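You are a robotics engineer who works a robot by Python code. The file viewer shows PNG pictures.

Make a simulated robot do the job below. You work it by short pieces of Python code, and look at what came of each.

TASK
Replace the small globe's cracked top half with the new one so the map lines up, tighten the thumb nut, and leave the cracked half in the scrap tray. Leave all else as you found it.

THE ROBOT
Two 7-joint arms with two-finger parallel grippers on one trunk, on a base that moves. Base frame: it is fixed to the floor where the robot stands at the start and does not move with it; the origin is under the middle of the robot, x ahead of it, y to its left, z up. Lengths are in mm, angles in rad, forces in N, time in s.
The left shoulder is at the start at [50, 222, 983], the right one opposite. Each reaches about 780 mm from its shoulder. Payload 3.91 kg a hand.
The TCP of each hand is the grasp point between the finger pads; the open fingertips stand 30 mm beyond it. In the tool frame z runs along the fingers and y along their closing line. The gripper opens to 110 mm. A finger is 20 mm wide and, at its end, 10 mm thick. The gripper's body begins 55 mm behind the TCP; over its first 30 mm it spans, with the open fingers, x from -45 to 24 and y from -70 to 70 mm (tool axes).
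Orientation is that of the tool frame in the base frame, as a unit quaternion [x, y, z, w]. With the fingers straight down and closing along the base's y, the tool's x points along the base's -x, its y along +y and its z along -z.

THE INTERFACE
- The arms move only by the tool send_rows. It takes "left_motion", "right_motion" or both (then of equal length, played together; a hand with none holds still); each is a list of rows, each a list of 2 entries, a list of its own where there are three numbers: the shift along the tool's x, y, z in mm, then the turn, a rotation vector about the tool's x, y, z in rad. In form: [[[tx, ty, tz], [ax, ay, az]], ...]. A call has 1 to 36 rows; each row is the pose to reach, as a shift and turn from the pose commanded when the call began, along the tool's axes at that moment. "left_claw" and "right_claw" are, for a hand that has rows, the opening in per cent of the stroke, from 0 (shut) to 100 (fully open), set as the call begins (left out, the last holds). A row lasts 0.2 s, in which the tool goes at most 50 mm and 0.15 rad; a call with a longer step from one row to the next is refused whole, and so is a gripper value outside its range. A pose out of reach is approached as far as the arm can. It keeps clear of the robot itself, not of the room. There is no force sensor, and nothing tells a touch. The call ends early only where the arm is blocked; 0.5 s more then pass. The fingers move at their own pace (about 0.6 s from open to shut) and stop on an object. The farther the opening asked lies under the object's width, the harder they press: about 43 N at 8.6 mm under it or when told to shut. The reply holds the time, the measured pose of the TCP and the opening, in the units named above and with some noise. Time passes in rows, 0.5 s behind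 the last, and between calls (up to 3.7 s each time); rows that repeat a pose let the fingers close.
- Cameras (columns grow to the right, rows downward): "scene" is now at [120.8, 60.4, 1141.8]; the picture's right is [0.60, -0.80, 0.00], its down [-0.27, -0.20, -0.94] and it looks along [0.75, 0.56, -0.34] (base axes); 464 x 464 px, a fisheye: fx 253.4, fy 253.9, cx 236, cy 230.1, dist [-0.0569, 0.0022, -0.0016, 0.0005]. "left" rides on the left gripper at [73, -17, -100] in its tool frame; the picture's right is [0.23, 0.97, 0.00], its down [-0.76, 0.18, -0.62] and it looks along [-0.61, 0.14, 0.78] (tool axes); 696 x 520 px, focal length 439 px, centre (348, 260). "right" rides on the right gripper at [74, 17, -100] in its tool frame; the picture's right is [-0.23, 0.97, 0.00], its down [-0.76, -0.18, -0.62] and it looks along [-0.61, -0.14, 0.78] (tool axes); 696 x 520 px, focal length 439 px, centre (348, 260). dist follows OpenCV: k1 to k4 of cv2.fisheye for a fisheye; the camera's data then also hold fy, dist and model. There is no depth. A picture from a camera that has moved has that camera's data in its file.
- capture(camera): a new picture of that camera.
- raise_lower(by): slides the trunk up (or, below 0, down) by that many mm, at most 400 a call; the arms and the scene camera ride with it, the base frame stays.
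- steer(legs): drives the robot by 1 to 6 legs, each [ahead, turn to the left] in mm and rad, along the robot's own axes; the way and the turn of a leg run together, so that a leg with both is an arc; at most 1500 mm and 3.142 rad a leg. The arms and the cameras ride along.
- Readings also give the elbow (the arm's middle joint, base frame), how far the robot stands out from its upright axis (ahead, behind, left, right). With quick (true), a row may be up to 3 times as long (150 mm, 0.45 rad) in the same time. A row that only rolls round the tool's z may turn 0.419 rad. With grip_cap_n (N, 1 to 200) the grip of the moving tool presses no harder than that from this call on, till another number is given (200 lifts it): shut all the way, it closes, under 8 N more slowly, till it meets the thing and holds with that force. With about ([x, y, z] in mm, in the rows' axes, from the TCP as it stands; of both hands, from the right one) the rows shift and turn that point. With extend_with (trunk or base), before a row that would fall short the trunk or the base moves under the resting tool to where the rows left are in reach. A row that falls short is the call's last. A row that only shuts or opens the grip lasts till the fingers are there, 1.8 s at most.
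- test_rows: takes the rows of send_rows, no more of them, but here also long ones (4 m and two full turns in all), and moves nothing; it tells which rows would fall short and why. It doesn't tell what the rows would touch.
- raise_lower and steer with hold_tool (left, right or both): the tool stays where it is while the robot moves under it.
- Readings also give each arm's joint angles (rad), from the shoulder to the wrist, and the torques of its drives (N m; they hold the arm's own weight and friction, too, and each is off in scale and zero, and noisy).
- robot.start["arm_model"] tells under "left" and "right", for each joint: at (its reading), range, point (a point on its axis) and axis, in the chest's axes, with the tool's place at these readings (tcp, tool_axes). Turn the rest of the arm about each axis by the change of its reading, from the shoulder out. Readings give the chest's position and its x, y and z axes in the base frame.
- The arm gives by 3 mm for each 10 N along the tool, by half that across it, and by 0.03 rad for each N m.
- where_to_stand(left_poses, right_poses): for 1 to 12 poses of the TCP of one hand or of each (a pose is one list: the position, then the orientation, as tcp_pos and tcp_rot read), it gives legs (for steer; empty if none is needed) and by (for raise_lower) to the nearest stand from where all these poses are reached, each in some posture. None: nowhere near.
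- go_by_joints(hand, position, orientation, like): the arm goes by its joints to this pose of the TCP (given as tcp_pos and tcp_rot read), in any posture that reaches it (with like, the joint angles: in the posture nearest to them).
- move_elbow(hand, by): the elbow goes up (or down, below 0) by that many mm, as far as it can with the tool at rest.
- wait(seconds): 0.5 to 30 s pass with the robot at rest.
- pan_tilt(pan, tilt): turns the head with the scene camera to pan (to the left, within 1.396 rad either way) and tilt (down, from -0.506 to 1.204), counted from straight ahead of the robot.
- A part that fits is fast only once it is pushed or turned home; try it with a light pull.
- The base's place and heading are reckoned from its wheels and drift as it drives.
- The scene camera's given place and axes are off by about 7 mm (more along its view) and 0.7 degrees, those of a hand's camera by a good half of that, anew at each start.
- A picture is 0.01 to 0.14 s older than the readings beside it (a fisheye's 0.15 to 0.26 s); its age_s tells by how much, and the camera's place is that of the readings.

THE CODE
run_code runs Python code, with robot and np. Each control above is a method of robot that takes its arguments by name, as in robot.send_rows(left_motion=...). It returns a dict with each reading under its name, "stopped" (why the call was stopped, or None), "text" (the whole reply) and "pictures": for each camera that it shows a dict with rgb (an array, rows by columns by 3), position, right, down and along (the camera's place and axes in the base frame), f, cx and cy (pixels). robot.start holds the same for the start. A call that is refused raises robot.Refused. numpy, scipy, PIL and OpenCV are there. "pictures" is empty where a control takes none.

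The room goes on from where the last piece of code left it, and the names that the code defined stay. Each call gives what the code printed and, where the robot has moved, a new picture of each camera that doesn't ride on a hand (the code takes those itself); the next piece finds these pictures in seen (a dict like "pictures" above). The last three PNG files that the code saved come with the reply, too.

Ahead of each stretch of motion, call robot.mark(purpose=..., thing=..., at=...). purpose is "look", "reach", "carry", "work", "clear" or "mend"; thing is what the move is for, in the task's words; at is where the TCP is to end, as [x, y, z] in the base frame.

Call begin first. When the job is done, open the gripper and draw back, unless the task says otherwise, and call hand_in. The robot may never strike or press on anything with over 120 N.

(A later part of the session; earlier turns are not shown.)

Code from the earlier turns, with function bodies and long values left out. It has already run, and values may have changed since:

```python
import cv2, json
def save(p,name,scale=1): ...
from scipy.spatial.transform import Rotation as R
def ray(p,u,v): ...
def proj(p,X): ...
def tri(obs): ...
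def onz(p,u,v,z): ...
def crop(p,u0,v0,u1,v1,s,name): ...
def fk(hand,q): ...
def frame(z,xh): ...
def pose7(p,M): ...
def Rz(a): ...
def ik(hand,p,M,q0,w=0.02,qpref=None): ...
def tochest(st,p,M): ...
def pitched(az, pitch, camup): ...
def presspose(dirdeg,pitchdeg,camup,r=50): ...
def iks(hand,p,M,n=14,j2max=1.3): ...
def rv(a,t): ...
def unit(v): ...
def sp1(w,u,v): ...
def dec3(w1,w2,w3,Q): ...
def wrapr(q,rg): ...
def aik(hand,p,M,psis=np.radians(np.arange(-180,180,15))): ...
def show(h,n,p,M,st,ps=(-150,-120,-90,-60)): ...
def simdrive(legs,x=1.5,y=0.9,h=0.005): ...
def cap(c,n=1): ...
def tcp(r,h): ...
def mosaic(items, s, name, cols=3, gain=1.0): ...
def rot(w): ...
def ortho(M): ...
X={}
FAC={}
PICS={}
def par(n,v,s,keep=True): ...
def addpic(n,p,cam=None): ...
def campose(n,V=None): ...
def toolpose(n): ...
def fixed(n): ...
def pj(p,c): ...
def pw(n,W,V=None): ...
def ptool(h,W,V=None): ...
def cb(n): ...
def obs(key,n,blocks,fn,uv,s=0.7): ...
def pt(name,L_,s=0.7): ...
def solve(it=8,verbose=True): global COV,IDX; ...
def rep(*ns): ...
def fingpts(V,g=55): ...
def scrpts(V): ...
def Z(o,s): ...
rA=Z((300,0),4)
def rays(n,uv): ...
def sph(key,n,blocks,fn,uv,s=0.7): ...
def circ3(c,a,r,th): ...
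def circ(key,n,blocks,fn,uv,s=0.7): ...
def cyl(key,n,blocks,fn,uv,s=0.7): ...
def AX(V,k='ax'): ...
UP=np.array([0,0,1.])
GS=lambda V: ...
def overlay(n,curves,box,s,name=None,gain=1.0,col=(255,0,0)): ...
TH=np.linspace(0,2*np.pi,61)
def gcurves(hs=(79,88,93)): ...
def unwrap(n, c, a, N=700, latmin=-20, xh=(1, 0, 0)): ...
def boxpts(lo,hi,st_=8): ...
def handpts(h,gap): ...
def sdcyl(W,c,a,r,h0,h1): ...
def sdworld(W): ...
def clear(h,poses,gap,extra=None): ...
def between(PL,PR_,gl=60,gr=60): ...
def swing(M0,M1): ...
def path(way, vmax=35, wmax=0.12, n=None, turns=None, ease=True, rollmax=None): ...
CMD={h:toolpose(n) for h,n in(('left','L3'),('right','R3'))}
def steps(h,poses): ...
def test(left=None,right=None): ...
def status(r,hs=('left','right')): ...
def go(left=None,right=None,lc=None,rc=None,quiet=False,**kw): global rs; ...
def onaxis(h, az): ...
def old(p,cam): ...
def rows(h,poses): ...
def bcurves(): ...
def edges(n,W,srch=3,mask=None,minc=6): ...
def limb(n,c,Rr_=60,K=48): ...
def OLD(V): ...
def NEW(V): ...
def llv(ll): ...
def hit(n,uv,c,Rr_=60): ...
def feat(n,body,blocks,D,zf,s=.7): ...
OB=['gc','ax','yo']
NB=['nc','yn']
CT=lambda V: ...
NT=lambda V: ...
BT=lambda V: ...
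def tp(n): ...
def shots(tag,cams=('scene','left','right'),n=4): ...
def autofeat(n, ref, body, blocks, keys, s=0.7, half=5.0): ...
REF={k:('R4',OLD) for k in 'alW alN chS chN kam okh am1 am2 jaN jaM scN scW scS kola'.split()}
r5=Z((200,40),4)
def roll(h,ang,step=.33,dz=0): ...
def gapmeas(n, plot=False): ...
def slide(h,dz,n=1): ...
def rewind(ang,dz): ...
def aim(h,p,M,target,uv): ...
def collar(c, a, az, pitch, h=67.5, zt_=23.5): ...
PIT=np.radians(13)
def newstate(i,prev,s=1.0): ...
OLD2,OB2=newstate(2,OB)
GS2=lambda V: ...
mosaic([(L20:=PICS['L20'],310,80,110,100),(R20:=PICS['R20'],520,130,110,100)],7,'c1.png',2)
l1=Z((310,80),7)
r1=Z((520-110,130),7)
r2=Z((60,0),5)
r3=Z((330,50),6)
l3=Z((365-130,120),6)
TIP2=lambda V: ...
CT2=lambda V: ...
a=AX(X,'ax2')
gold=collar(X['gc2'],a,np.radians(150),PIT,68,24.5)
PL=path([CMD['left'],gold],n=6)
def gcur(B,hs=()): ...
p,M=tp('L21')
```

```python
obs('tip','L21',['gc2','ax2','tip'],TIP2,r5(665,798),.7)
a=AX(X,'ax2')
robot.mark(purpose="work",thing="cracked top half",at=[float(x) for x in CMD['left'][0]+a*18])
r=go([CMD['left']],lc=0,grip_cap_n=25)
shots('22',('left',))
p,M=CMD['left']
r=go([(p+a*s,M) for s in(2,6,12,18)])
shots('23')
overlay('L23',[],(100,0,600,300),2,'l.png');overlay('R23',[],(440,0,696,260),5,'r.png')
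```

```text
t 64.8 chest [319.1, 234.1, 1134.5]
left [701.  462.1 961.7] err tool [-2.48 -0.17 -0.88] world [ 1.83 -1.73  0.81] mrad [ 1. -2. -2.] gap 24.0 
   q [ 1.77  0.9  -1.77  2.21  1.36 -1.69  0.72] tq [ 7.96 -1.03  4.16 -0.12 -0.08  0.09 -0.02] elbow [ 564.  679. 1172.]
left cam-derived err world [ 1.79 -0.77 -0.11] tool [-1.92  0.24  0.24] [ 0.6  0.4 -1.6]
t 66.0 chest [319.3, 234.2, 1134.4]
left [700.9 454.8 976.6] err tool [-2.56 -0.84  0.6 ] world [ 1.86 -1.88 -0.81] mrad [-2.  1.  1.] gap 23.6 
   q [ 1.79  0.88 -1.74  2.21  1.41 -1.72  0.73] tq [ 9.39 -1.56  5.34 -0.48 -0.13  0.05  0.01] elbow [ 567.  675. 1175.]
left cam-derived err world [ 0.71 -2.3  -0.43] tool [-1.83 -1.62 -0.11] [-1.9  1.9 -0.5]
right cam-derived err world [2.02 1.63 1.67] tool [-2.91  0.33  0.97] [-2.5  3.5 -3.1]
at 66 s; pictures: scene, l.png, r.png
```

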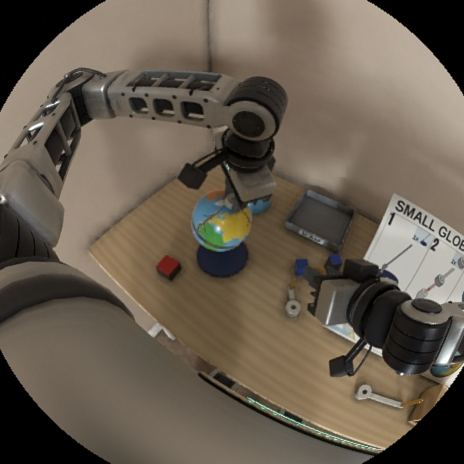

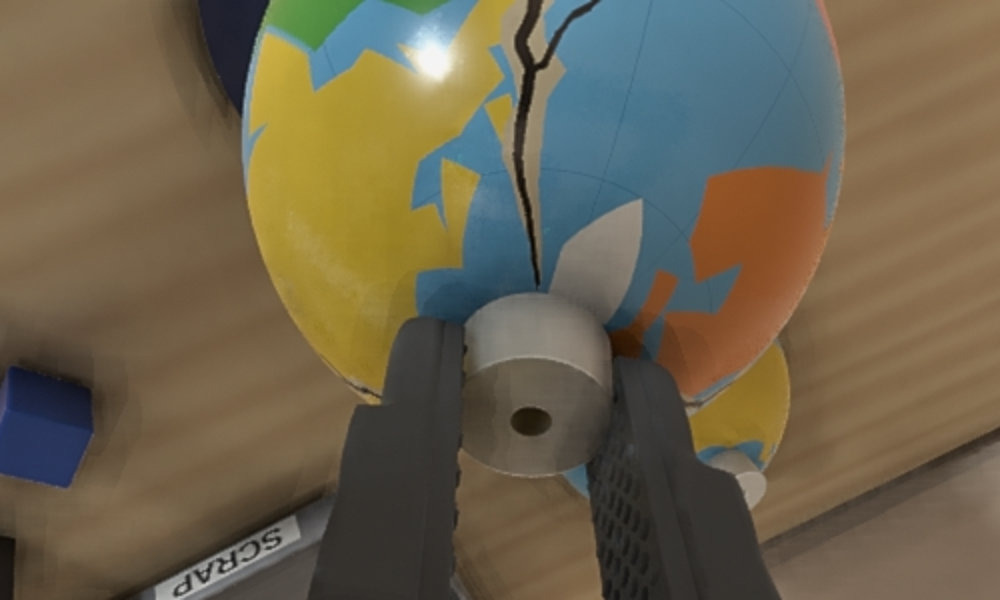

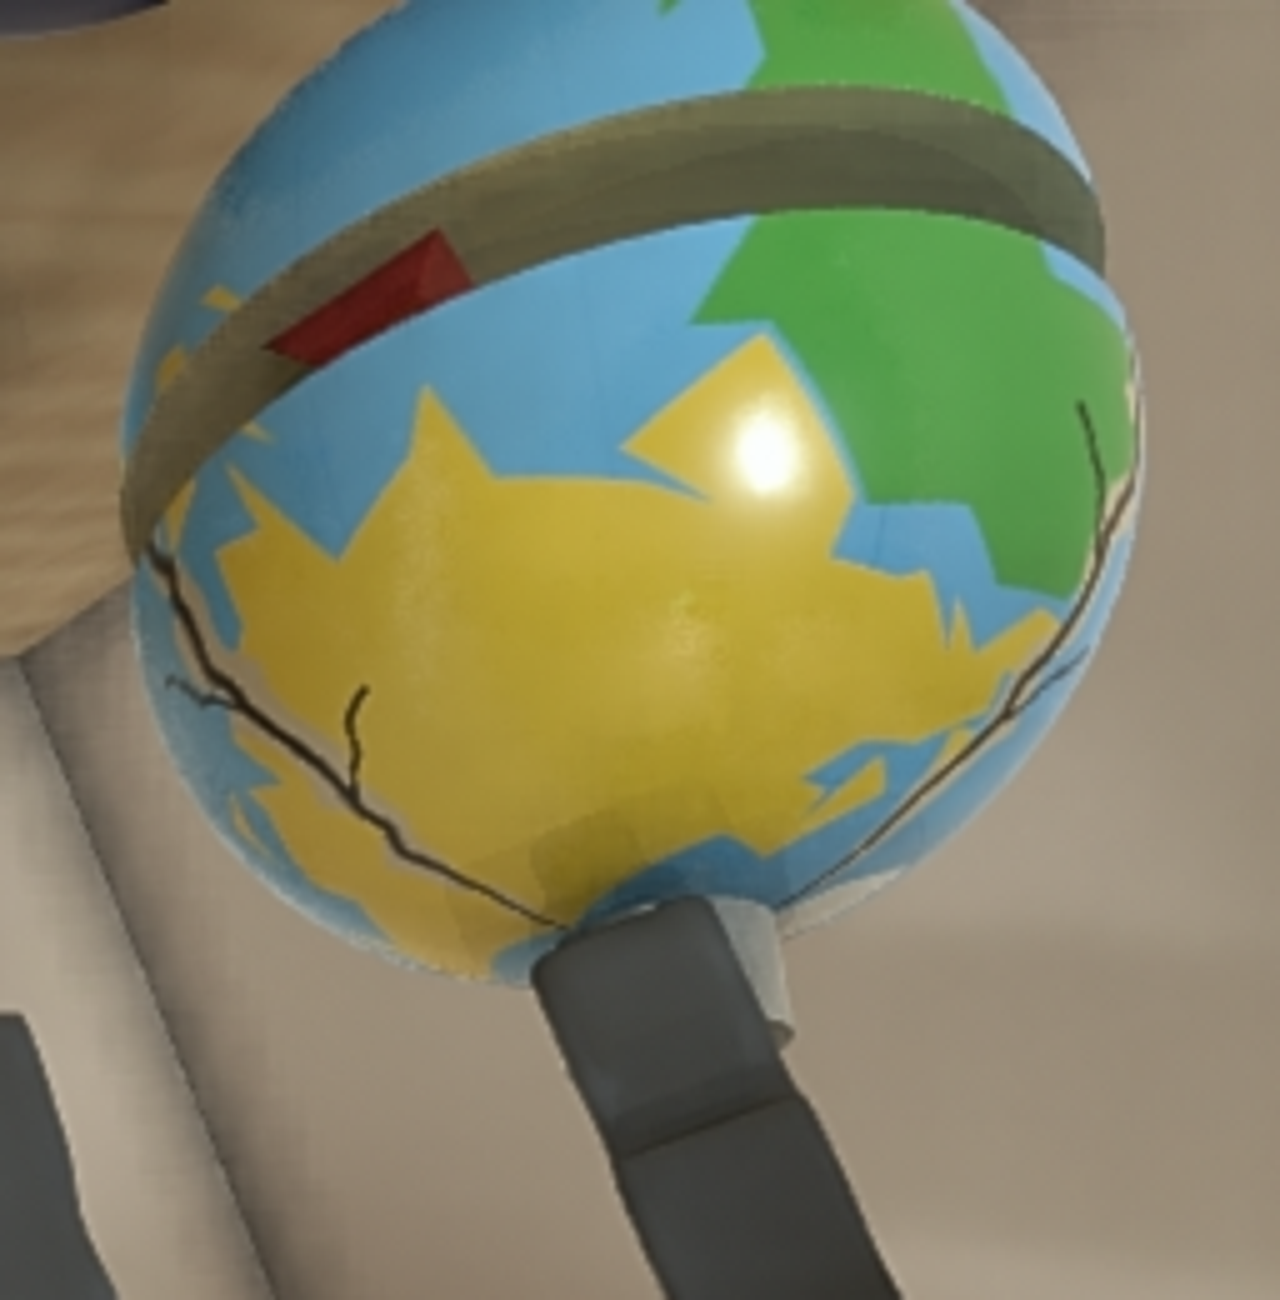

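```python
def inhand(n,c0,F0,keys=None,extra=None):
    # pose of a held half in the frame of picture n's tool; returns (centre, frame) in tool axes
    nm='ih'+n;par(nm,np.zeros(6),[3,3,3,.05,.05,.05],keep=False);X['n_'+n][:]=0;par('n_'+n,np.zeros(6),1e-3)
    p,M=toolpose(n)
    def B(V): return p+M@(c0+V[nm][:3]),M@rot(V[nm][3:])@F0
    B.__name__=nm
    print(autofeat(n,REF,B,[nm],keys or REF));solve(2,False)
    W=circ3(B(X)[0]+B(X)[1][:,2]*X['col'][1],B(X)[1][:,2],X['col'][0],np.linspace(0,2*np.pi,37))
    q=pw(n,W);u0=q[:,0].mean()
    circ('ct',n,[nm,'col'],lambda V:(B(V)[0]+B(V)[1][:,2]*V['col'][1],B(V)[1][:,2],V['col'][0]),edges(n,W,2,lambda u,v:abs(u-u0)<28),.8)
    sph('gs',n,[nm,'Rs'],lambda V:(B(V)[0],V['Rs'][0]),edges(n,limb(n,B(X)[0]),3,lambda u,v:60<v<170 and abs(u-u0)>85),1.0)
    solve(3,False);rep(nm)
    return c0+X[nm][:3],rot(X[nm][3:])@F0,B
p,M=tp('L21');c,F=OLD2(X)
cH,FH,BH=inhand('L23',M.T@(c-p),M.T@F);print(cH,FH[:,2])
for zr in(780,785,790):
    print(zr,[onz(fixed('R3'),*rA(u,v),zr).round() for u,v in[(176,505),(645,398),(675,815),(262,890)]],onz(fixed('R20'),*r2(1235,530),zr).round(),onz(fixed('R20'),243/2,400/2,zr).round())
```

```text
['scN', 'scW', 'scS', 'kola', 'lab', 'grn', 'hu1', 'hu2', 'hu3', 'hu4', 'hu5', 'baf1', 'baf2']
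ihL23 [-0.1869 -0.2416  0.6203  0.0164 -0.0064  0.0661] +- [0.543 0.299 0.608 0.004 0.006 0.005]
[16.58  0.2  91.81] [-0.22 -0.   -0.98]
780 [array([872., 257., 780.]), array([870., 418., 780.]), array([1035.,  420.,  780.]), array([1035.,  256.,  780.])] [882. 421. 780.] [1044.  264.  780.]
785 [array([870., 258., 785.]), array([868., 417., 785.]), array([1032.,  419.,  785.]), array([1032.,  256.,  785.])] [872. 415. 785.] [1029.  262.  785.]
790 [array([868., 258., 790.]), array([866., 416., 790.]), array([1029.,  418.,  790.]), array([1028.,  257.,  790.])] [862. 408. 790.] [1014.  260.  790.]
at 66 s; pictures: none, as the robot has not moved
```

```python
def toolfor(c,F,cH,FH): M=F@FH.T;return c-M@cH,M
def level(cH,FH,c,az):
    # tool pose that holds the half level with its centre at c and tool x toward azimuth az
    M=frame([0,0,-1],[np.cos(az),np.sin(az),0]);u=M@FH[:,2];M=rot(np.cross(u,UP)/np.linalg.norm(np.cross(u,UP))*np.arccos(u@UP))@M;return np.array(c,float)-M@cH,M
def halfpts(cH,FH):
    return np.vstack([circ3(cH+FH[:,2]*60*np.sin(l),FH[:,2],60*np.cos(l),TH[::2]) for l in np.radians([0,15,30,45,60])]+[circ3(cH,FH[:,2],r_,TH) for r_ in(10,20,30,40,50)])
p,M=CMD['left'];a=AX(X,'ax2')
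up=[(p+a*s,M) for s in(6,18,34,52,68,80)]
T0=level(cH,FH,[950,338,797],np.radians(167))
PL=up+path([up[-1],(up[-1][0]+a*14+[35,-4,0],M),level(cH,FH,[880,355,915],np.radians(165)),level(cH,FH,[948,338,835],np.radians(167)),T0],n=14)
print(steps('left',PL),clear('left',PL[6:],25,halfpts(cH,FH)),between(PL,[CMD['right']]*len(PL),25,25))
tipw=TIP2(X);hp=halfpts(cH,FH)
print([round(float(np.linalg.norm(hp@M_.T+p_-tipw,axis=1).min())) for p_,M_ in PL[5:12]])
t=robot.test_rows(left_motion=rows('left',PL))['text'];print(t)
```

```text
(np.float64(31.5), 0.121) {'b.sheet': 52, 'x.globe': 42, 'x.nut': 9, 'x.table': 37, 'x.wall': 45} 89
[15, 17, 26, 28, 36, 62, 93]
every row is in reach
at 66 s; pictures: scene
```

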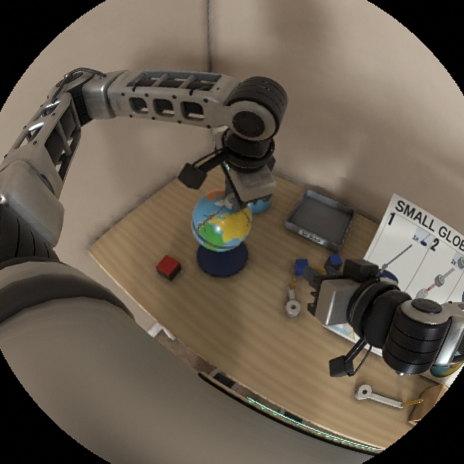

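```python
robot.mark(purpose="carry",thing="cracked top half",at=[float(x) for x in T0[0]-[0,0,34]])
r=go(PL)
shots('24')
p,M=toolpose('L24');cc=p+M@cH;print(cc,M@FH[:,2])
ring=[circ3(np.r_[cc[:2],763],UP,60,TH),circ3(cc,UP,60,TH)]
overlay('L24',ring,(0,0,696,400),2,'l.png');overlay('R24',ring+gcur(OLD2)[:1]+[np.array([X['gc2']+AX(X,'ax2')*h for h in(0,20,40,60,85.2)])],(0,0,696,400),2,'r.png');overlay('S24',ring,(170,150,380,300),6,'s.png')
```

```text
t 70.3 chest [319.3, 234.2, 1134.2]
left [949.1 336.4 889.4] err tool [-2.95 -1.63  1.5 ] world [ 2.76 -2.31 -0.82] mrad [ 4. -6.  5.] gap 23.6 
   q [ 1.49  0.2  -1.63  0.82  1.48 -1.25  0.41] tq [15.   -0.48  4.26  0.32 -0.1   0.33 -0.01] elbow [ 662.  499. 1109.]
left cam-derived err world [ 2.13 -2.69  0.34] tool [-2.7  -2.13  0.28] [ 3.8 -7.5  6.1]
right cam-derived err world [2.21 1.64 1.47] tool [-2.87  0.18  1.2 ] [-2.7  3.5 -3.1]
[952.76 334.9  797.37] [-0.01  0.    1.  ]
at 70 s; pictures: scene, l.png, r.png, s.png
```

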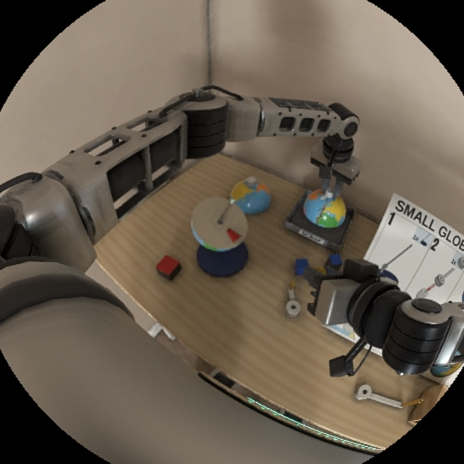

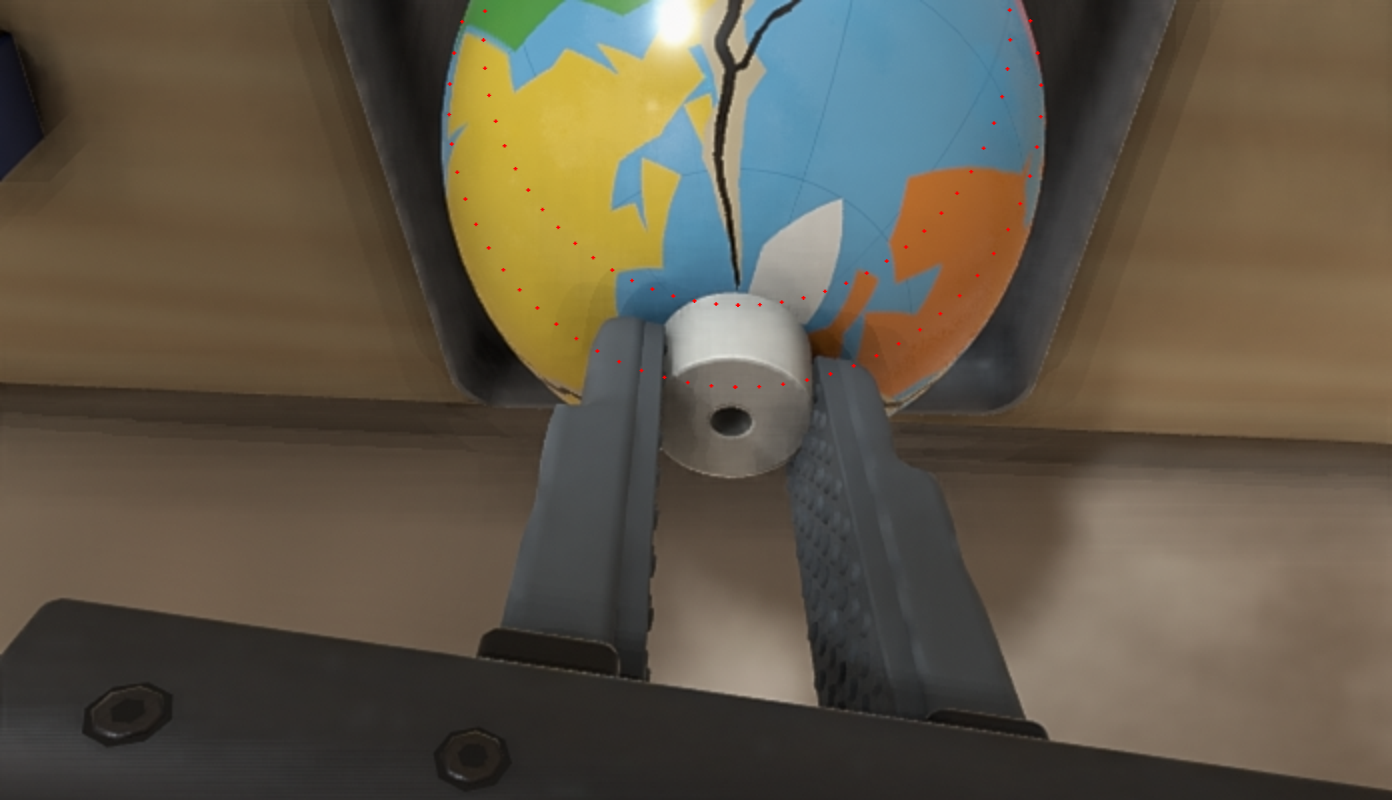

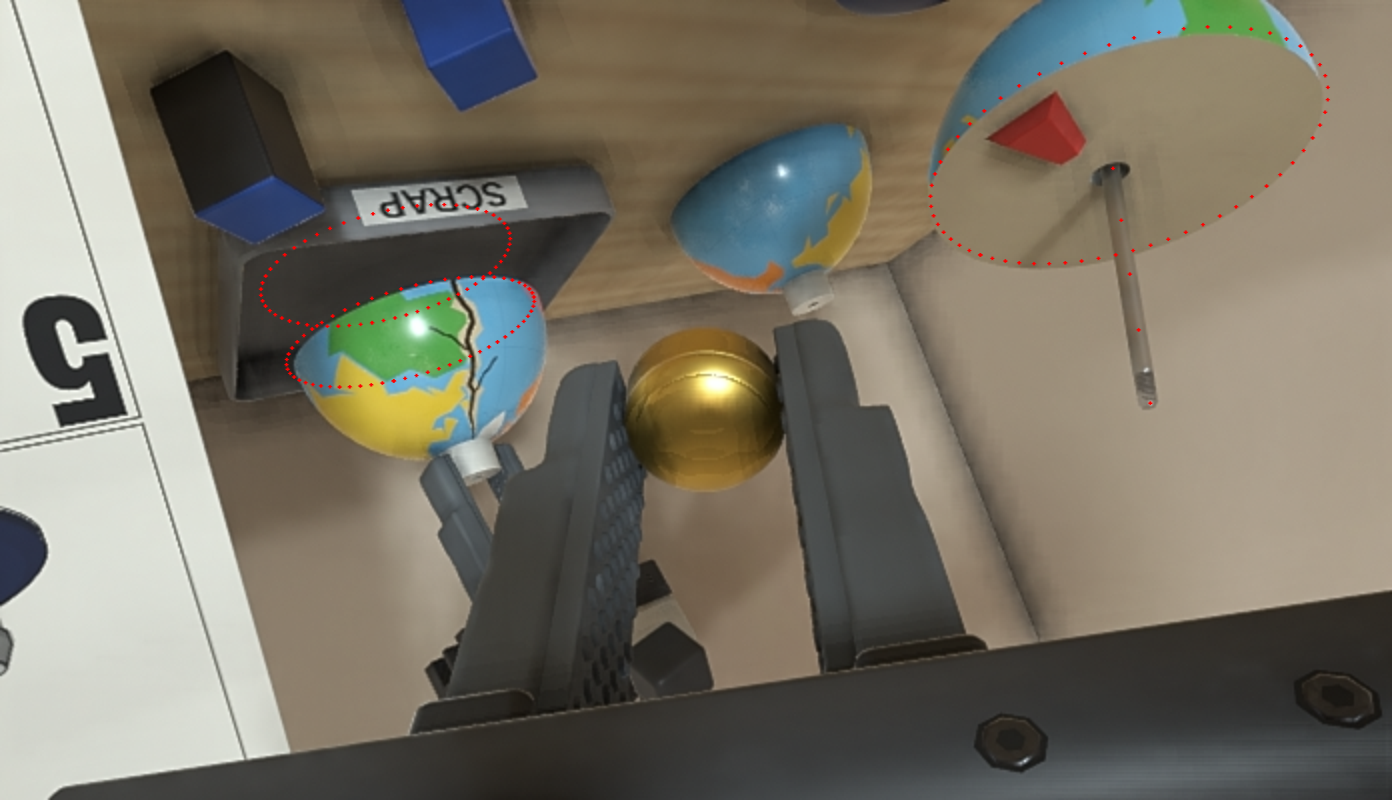

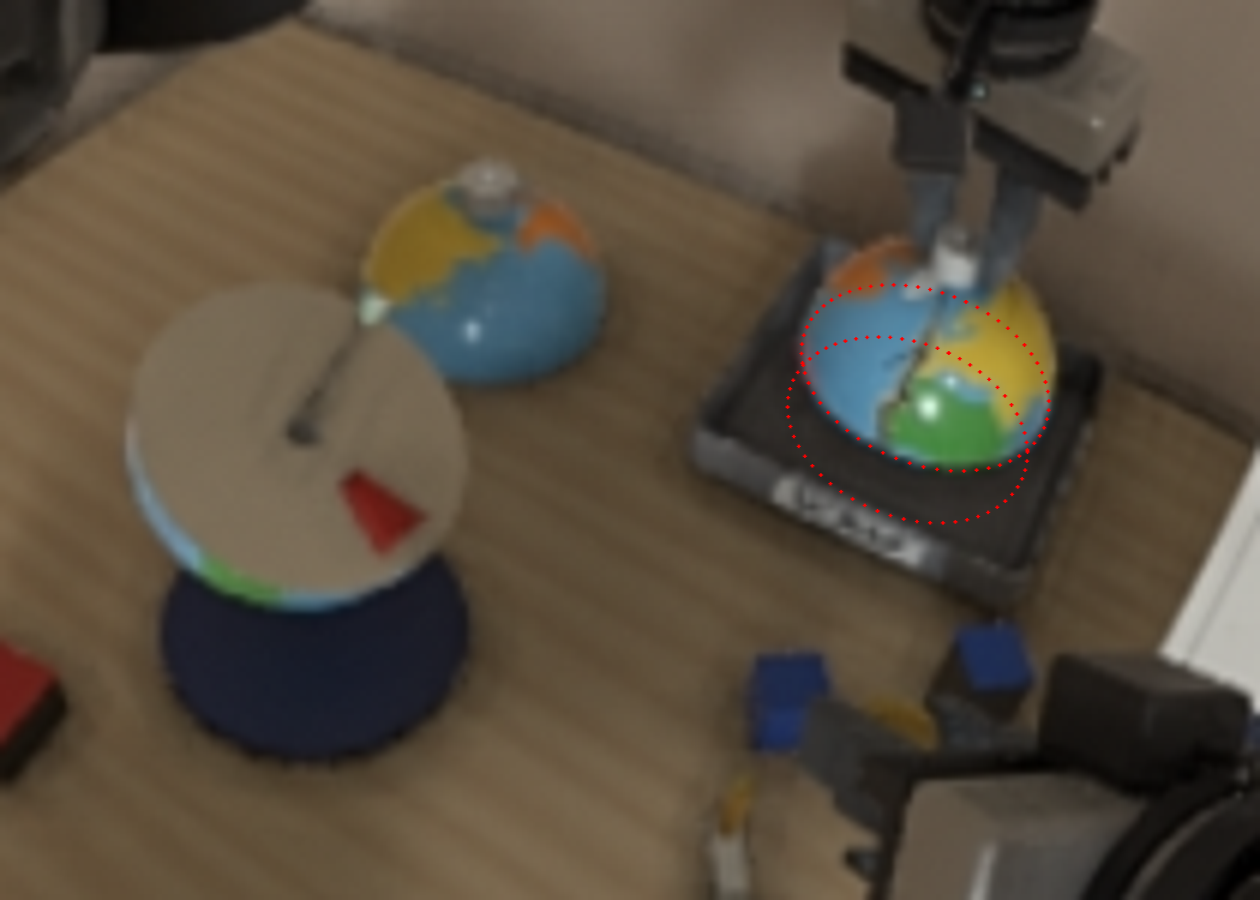

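```python
p,M=CMD['left']
PL=path([CMD['left'],(p+[-2,2.5,-34.6],M)],n=6)
r=go(PL)
shots('25',('left',))
overlay('L25',[],(0,0,696,400),2,'l.png')
```

```text
t 71.8 chest [319.4, 232.6, 1142.6]
left [945.6 338.3 856.8] err tool [-2.09 -2.55 -0.74] world [ 1.26 -2.91  1.18] mrad [ 3. -6.  5.] gap 23.6 
   q [ 1.41  0.19 -1.63  0.78  1.44 -1.18  0.39] tq [14.    0.06  3.62  0.77  0.02  0.27  0.04] elbow [ 660.  490. 1094.]
left cam-derived err world [ 1.2  -3.22  1.48] tool [-2.19 -2.86 -1.01] [ 3.1 -5.7  3.9]
at 72 s; pictures: scene, l.png
```

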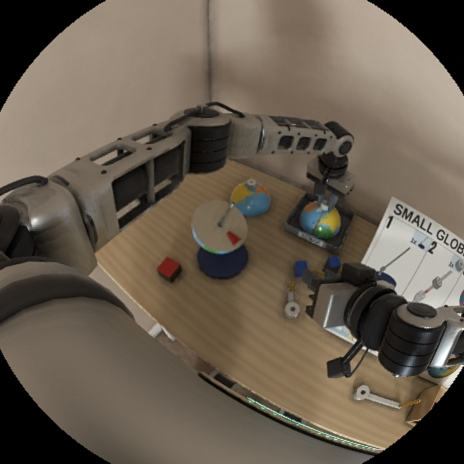

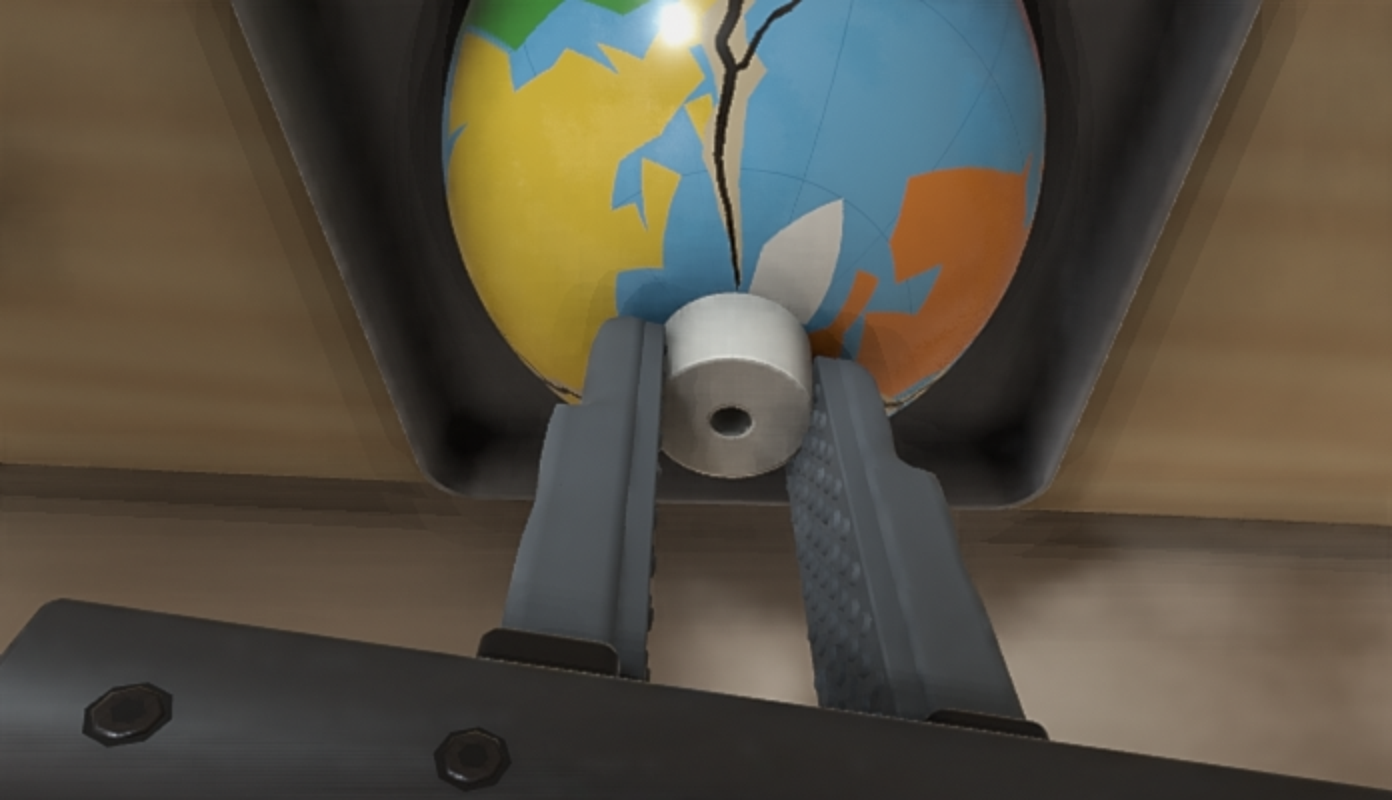

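```python
robot.mark(purpose="clear",thing="cracked top half",at=[float(x) for x in CMD['left'][0]+[0,0,45]])
r=go([CMD['left']],lc=42,quiet=True)
CMD['left']=(CMD['left'][0]+[1.3,-2.8,0.3],CMD['left'][1]@rot([.003,-.005,.003]))
AZN=np.radians(90);gnew=collar(X['nc'],UP,AZN,0,68,23)
p,M=CMD['left']
PL=path([CMD['left'],(p+[-6,3,32],M),(np.array([925,450,905.]),ortho(M+gnew[1])),(gnew[0]+[0,0,35],gnew[1])],n=15)
f,b=handpts('left',46)
print(steps('left',PL),clear('left',PL,46),min(float(np.minimum(np.linalg.norm(f@M_.T+p_-[950,338,763],axis=1)-60,sdcyl(f@M_.T+p_,np.array([950,338,763]),UP,13,0,74)).min()) for p_,M_ in PL))
t=robot.test_rows(left_motion=rows('left',PL))['text'];print(t)
if t.startswith('every'):
    robot.mark(purpose="reach",thing="new top half",at=[float(x) for x in gnew[0]])
    r=go(PL);shots('26')
    overlay('L26',gcur(NEW),(150,0,550,300),3,'l.png');overlay('R26',[],(0,0,696,400),2,'r.png')
```

```text
(np.float64(22.3), 0.146) {'f.new': 23, 'b.wall': 53, 'b.sheet': 52} 9.961166165383672
every row is in reach
t 76.5 chest [319.5, 232.8, 1143.9]
left [914.7 549.1 887.6] err tool [ 1.11  0.72 -1.78] world [0.72 1.11 1.78] mrad [ 7.  4. -3.] gap 46.6 
   q [ 1.46  0.53 -1.6   0.75  1.57 -1.45 -1.35] tq [14.19  0.74  3.68  0.46 -0.05  0.16  0.03] elbow [ 633.  590. 1112.]
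left cam-derived err world [0.29 1.37 2.88] tool [ 1.38  0.27 -2.88] [ 6.8  2.6 -0.6]
right cam-derived err world [2.11 1.64 1.48] tool [-2.82  0.24  1.14] [-2.6  3.4 -3.1]
at 77 s; pictures: scene, l.png, r.png
```

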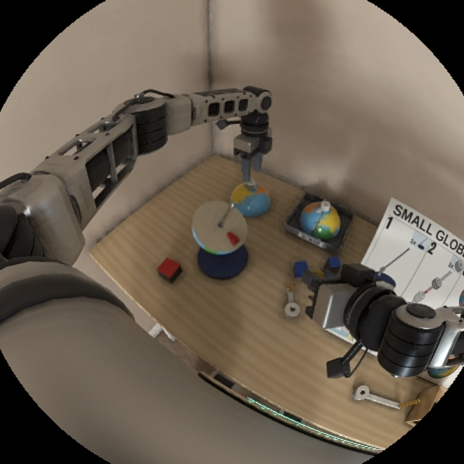

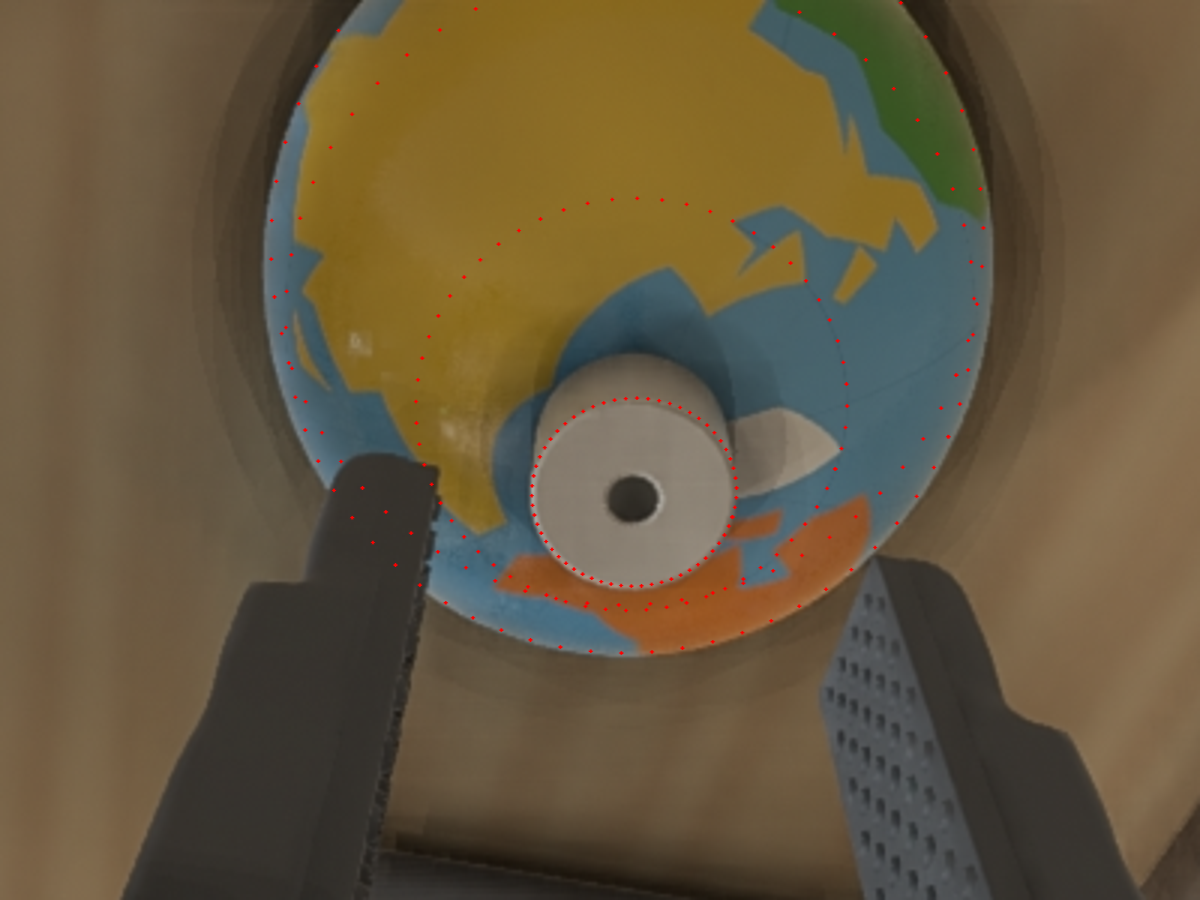

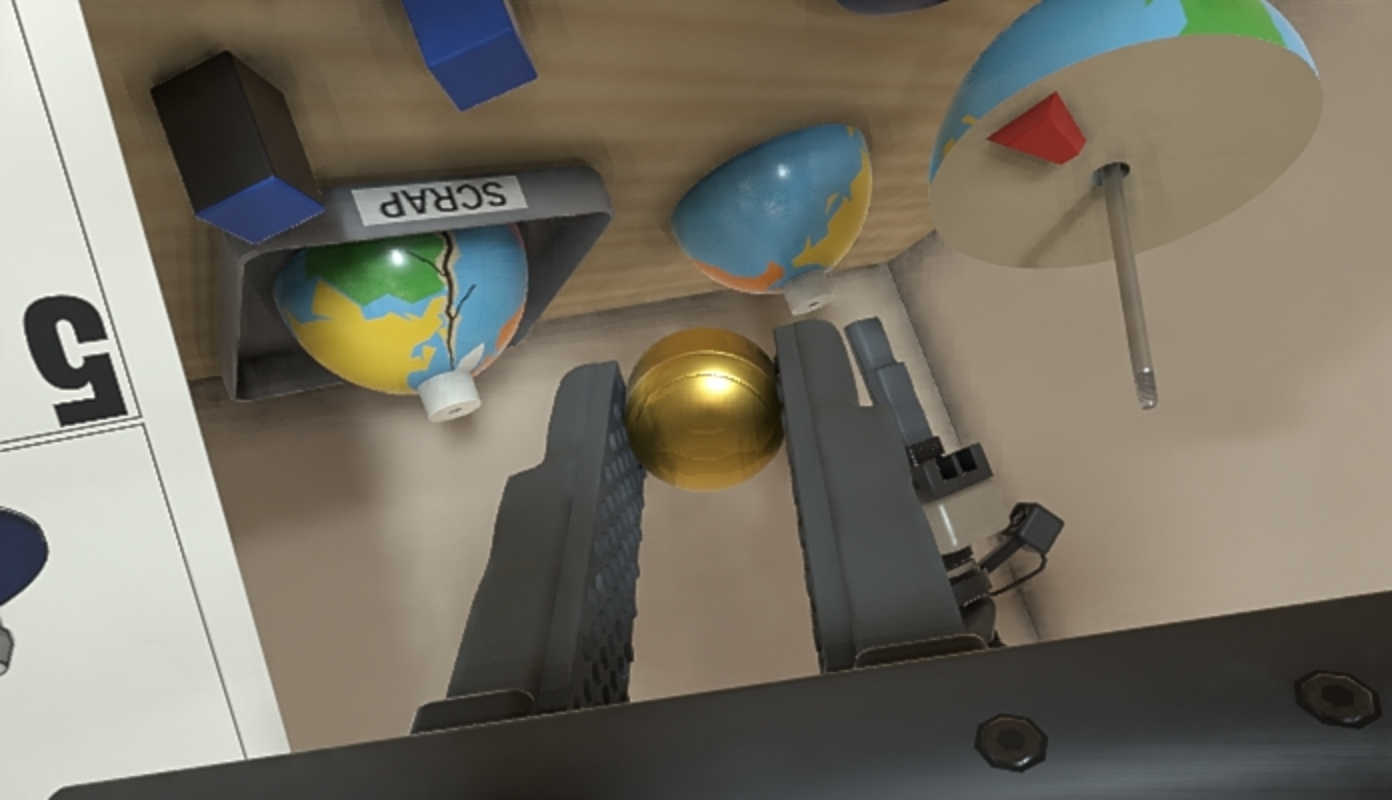

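```python
print(autofeat('L26',REF,NEW,NB,[k for k in REF if k not in('kam','okh','chS','alN','chN')]))
NCT=lambda V:(V['nc']+UP*V['col'][1],UP,V['col'][0])
circ('nct','L26',['nc','col'],NCT,edges('L26',circ3(*NCT(X),np.linspace(0,2*np.pi,25)),3),.8)
sph('ns','L26',['nc','Rs'],lambda V:(V['nc'],V['Rs'][0]),edges('L26',limb('L26',X['nc']),3,lambda u,v:60<v<145 or(v>205)),1.0)
pt('hole',[('L26',150+632/3,499/3)],.7)
solve(3);rep('nc','yn','n_L26')
p,M=tp('L26');print('fit-CMD',p-CMD['left'][0],R.from_matrix(CMD['left'][1].T@M).as_rotvec()*1000)
mosaic([(PICS['R26'],455,0,220,215)],6,'c1.png',1)
mosaic([(PICS['R20'],455,0,220,100),(PICS['R23'],455,0,220,100)],6,'c2.png',1)
```

```text
['alW', 'am1', 'am2', 'jaN', 'jaM', 'scN', 'scW', 'scS', 'kola', 'lab', 'grn', 'hu1', 'hu2', 'hu3', 'hu4', 'baf1', 'baf2']
big residuals {'bc-y@R3': 1.9, 'OLD2alN@L20': 1.8, 'gs@R20': 2.2}
nc [913.6434 547.7194 760.2169] +- [0.354 0.344 0.577]
yn [0.8908] +- [0.003]
n_L26 [ 0.023  -0.0889  0.0862  0.0001 -0.0007 -0.0006] +- [0.338 0.331 0.337 0.001 0.001 0.001]
fit-CMD [0.22 1.38 2.75] [ 7.7   2.42 -0.67]
at 77 s; pictures: c1.png, c2.png
```

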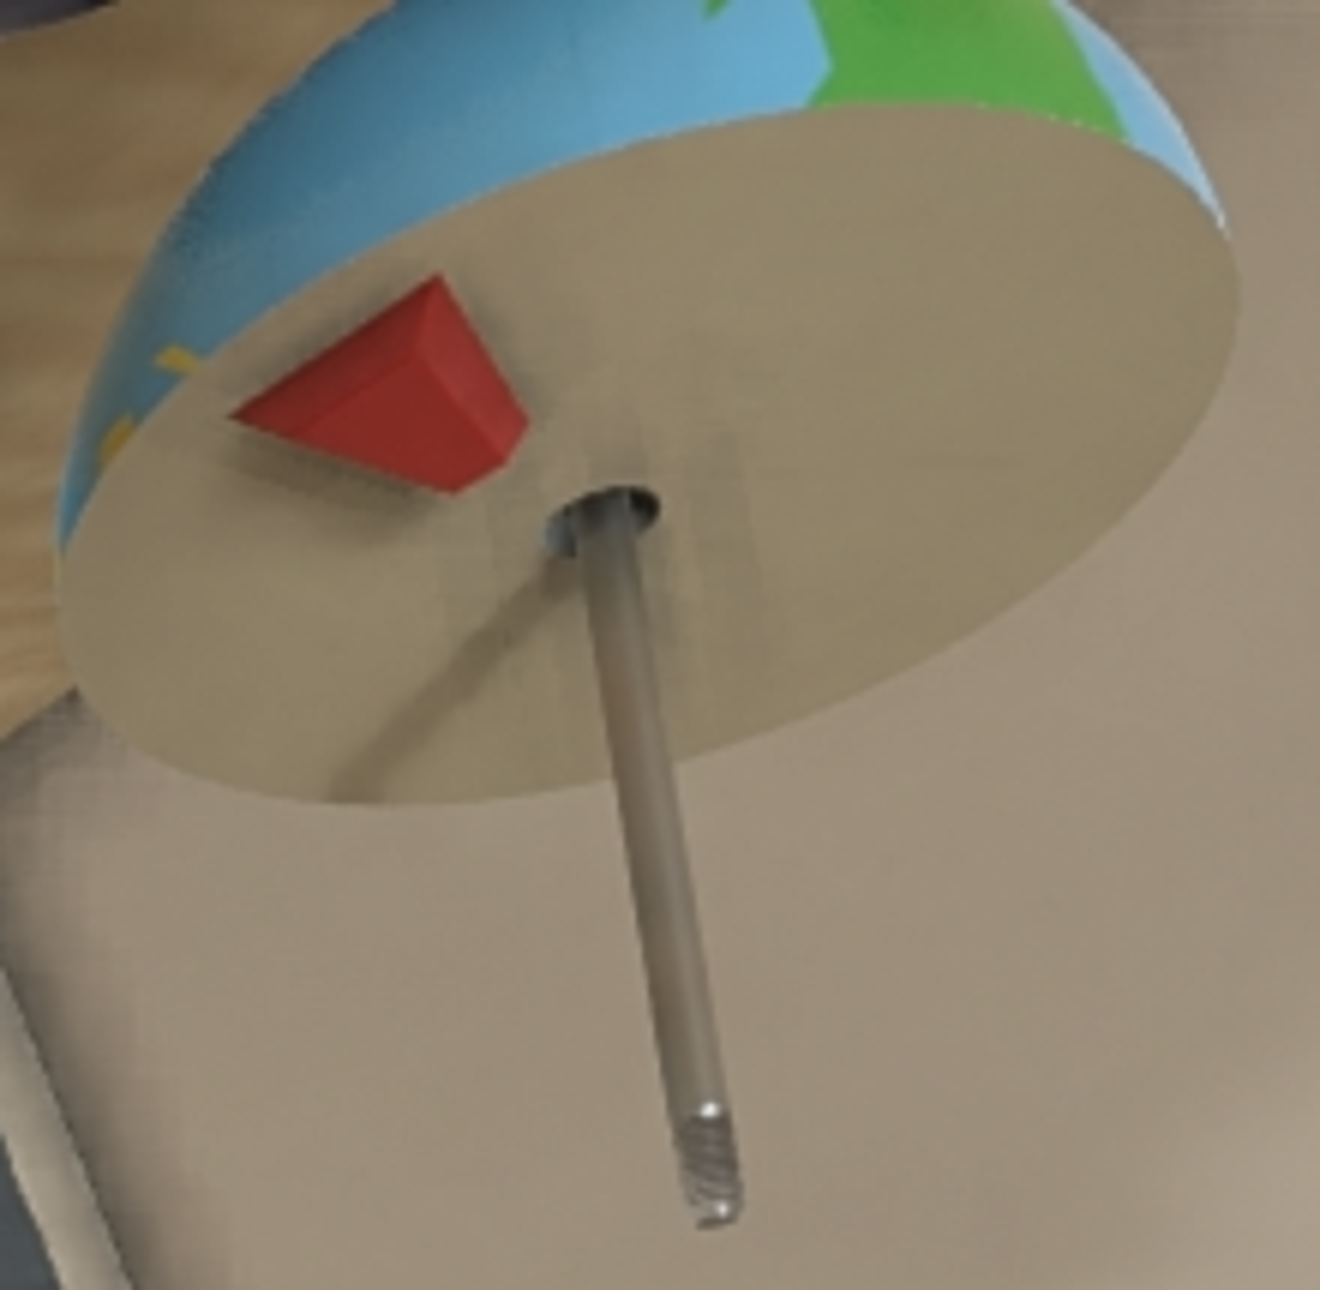

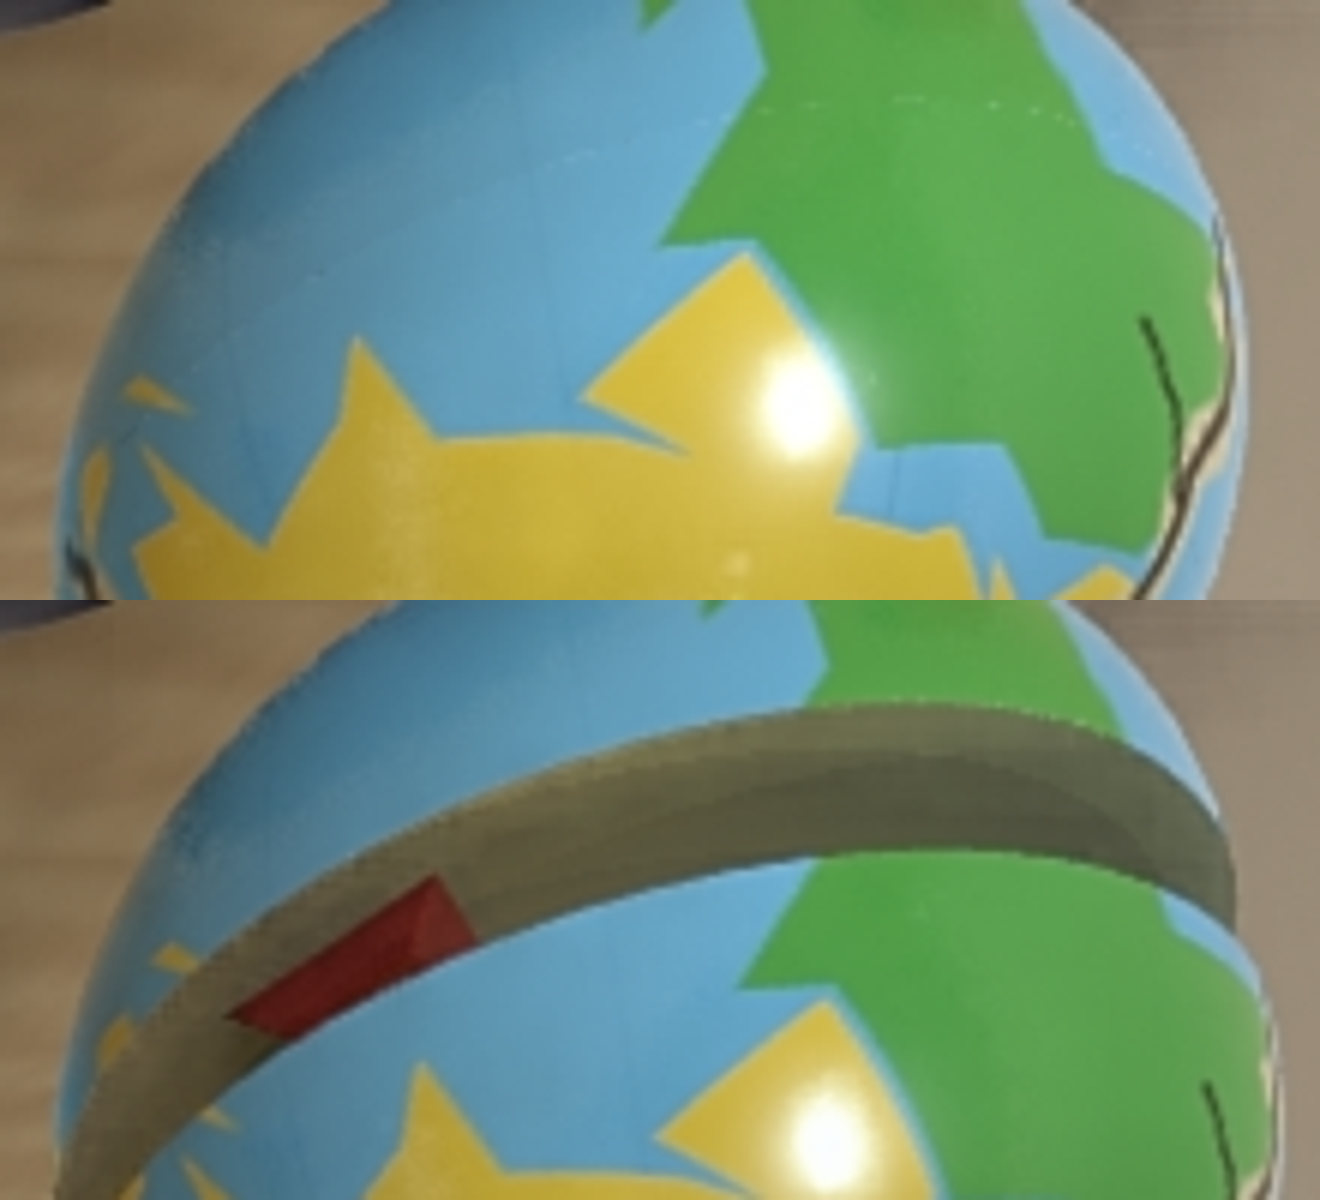

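```python
OLD3,OB3=newstate(3,OB2,.7)
FAC['link3']=(OB3+OB2,lambda V:np.r_[(V['gc3']-V['gc2'])/[.7,.7,.1],(V['ax3']-V['ax2'])/[.0005,.008]])
r6=Z((455,0),6)
feat('R20',OLD2,OB2,dict(afE=(766,70),mad=(641,37),horn=(657,247),ind=(357,335),oman=(579,400),yem=(745,251)),r6)
feat('R26',OLD3,OB3,dict(afE=(832,66),mad=(704,20)),r6)
def tiepics(n,ref):
    # static corners seen by the waiting right camera
    for k_,q in {'tb-x':(381,438),'tb+y':(514,522),'tb+x':(337,610),'tb-xb':(266,123),'bc-x':(975,68),'bc+y':(1043,193),'bc+x':(853,279),'bc-y':(772,167)}.items():
        uv=np.array(r2(*q));g0=cv2.cvtColor(PICS[ref]['rgb'],cv2.COLOR_RGB2GRAY);g1=cv2.cvtColor(PICS[n]['rgb'],cv2.COLOR_RGB2GRAY)
        p1,st_,_=cv2.calcOpticalFlowPyrLK(g0,g1,np.float32([uv-.5]),None,winSize=(17,17),maxLevel=1);pt(k_,[(n,*(p1[0]+.5))],1.0)
    def f(V):
        o0,C0=campose(ref,V);o1,C1=campose(n,V);return np.r_[(o1-o0)/.25,cv2.Rodrigues(C0.T@C1)[0].ravel()/.0008]
    FAC['tie'+n]=(['d_right','n_'+n,'n_'+ref],f)
tiepics('R26','R20')
RIM3=lambda V:(V['gc3'],AX(V,'ax3'),V['Rs'][0])
circ('rim','R26',['gc3','ax3','Rs'],RIM3,[r6(*q) for q in[(57,590),(140,420),(330,270),(600,150),(900,100),(1130,145),(1241,300),(1130,520),(900,680),(600,782),(390,805),(150,752)]],.8)
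par('rsp',3,.3)
cyl('sp','R26',['gc3','ax3','rsp'],lambda V:(V['gc3']+40*AX(V,'ax3'),AX(V,'ax3'),V['rsp'][0]),[r6(*q) for q in[(581,560),(641,560),(619,800),(680,800),(667,1100),(728,1100)]],.6)
TIP3=lambda V:V['gc3']+AX(V,'ax3')*V['tip'][0]
obs('tip','R26',['gc3','ax3','tip'],TIP3,r6(716,1222),.8);obs('ctr','R26',['gc3'],lambda V:V['gc3'],r6(603,521),1.0)
FAC.pop('gs@R20');sph('gs','R20',['gc2','Rs'],GS2,edges('R20',limb('R20',X['gc2']),3,lambda u,v:not(540<u<600 and v>140) and (v<60 or u>600)),1.0)
solve(5);rep('gc2','gc3','ax2','ax3','yo2','yo3','tip','rsp','n_R20','n_R26')
overlay('R26',gcur(OLD3)[:1]+[np.array([X['gc3']+AX(X,'ax3')*h for h in(0,20,40,60,X['tip'][0])])],(455,0,675,215),5,'r.png')
CMD['left']=tp('L26')
gnew=collar(X['nc'],UP,AZN,0,68,23.5)
r=go(path([CMD['left'],gnew],n=5));shots('27',('left',))
print(autofeat('L27',REF,NEW,NB,[k for k in REF if k not in('kam','okh','chS','alN','chN','alW')]))
circ('nct','L27',['nc','col'],NCT,edges('L27',circ3(*NCT(X),np.linspace(0,2*np.pi,25)),5),.8)
solve(3);p,M=tp('L27');print('collar in tool',M.T@(X['nc']+68*UP-p),'axis',M.T@UP*100,'fit-CMD',p-CMD['left'][0])
overlay('L27',gcur(NEW),(200,40,500,300),4,'l.png')
```

```text
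big residuals {'bc-y@R3': 2.0, 'OLD2alN@L20': 1.8}
gc2 [705.5076 497.7625 875.6661] +- [0.367 0.343 0.468]
gc3 [705.4243 497.8669 875.6935] +- [0.474 0.584 0.475]
ax2 [ 0.4083 -1.601 ] +- [0.001 0.006]
ax3 [ 0.4083 -1.5993] +- [0.001 0.008]
yo2 [3.1475] +- [0.004]
yo3 [3.0602] +- [0.008]
tip [85.0267] +- [0.275]
rsp [2.9249] +- [0.158]
n_R20 [-0.0908 -0.3773 -0.4879  0.0005  0.0002 -0.0005] +- [0.34  0.328 0.357 0.001 0.001 0.001]
n_R26 [-0.0947 -0.2968 -0.5453  0.0007 -0.0001 -0.0007] +- [0.312 0.304 0.329 0.001 0.001 0.001]
t 77.8 chest [319.6, 232.8, 1143.9]
left [914.5 546.8 850.7] err tool [-1.05  0.85  1.32] world [ 0.85 -1.05 -1.32] mrad [-4. -1. -1.] gap 46.6 
   q [ 1.39  0.52 -1.59  0.73  1.54 -1.38 -1.36] tq [14.1   0.64  3.47  0.53 -0.03  0.17 -0.02] elbow [ 631.  586. 1093.]
left cam-derived err world [-0.62 -1.25 -0.14] tool [-1.25 -0.62  0.13] [-3.6 -0.4 -2.3]
['am2', 'jaN', 'scN', 'scW', 'scS', 'kola', 'hu4', 'baf1']
big residuals {'bc-y@R3': 2.0, 'OLD2alN@L20': 1.8}
collar in tool [ 0.58  0.01 23.06] axis [   0.      0.38 -100.  ] fit-CMD [-0.34 -0.84 -0.25]
at 78 s; pictures: scene, r.png, l.png
```

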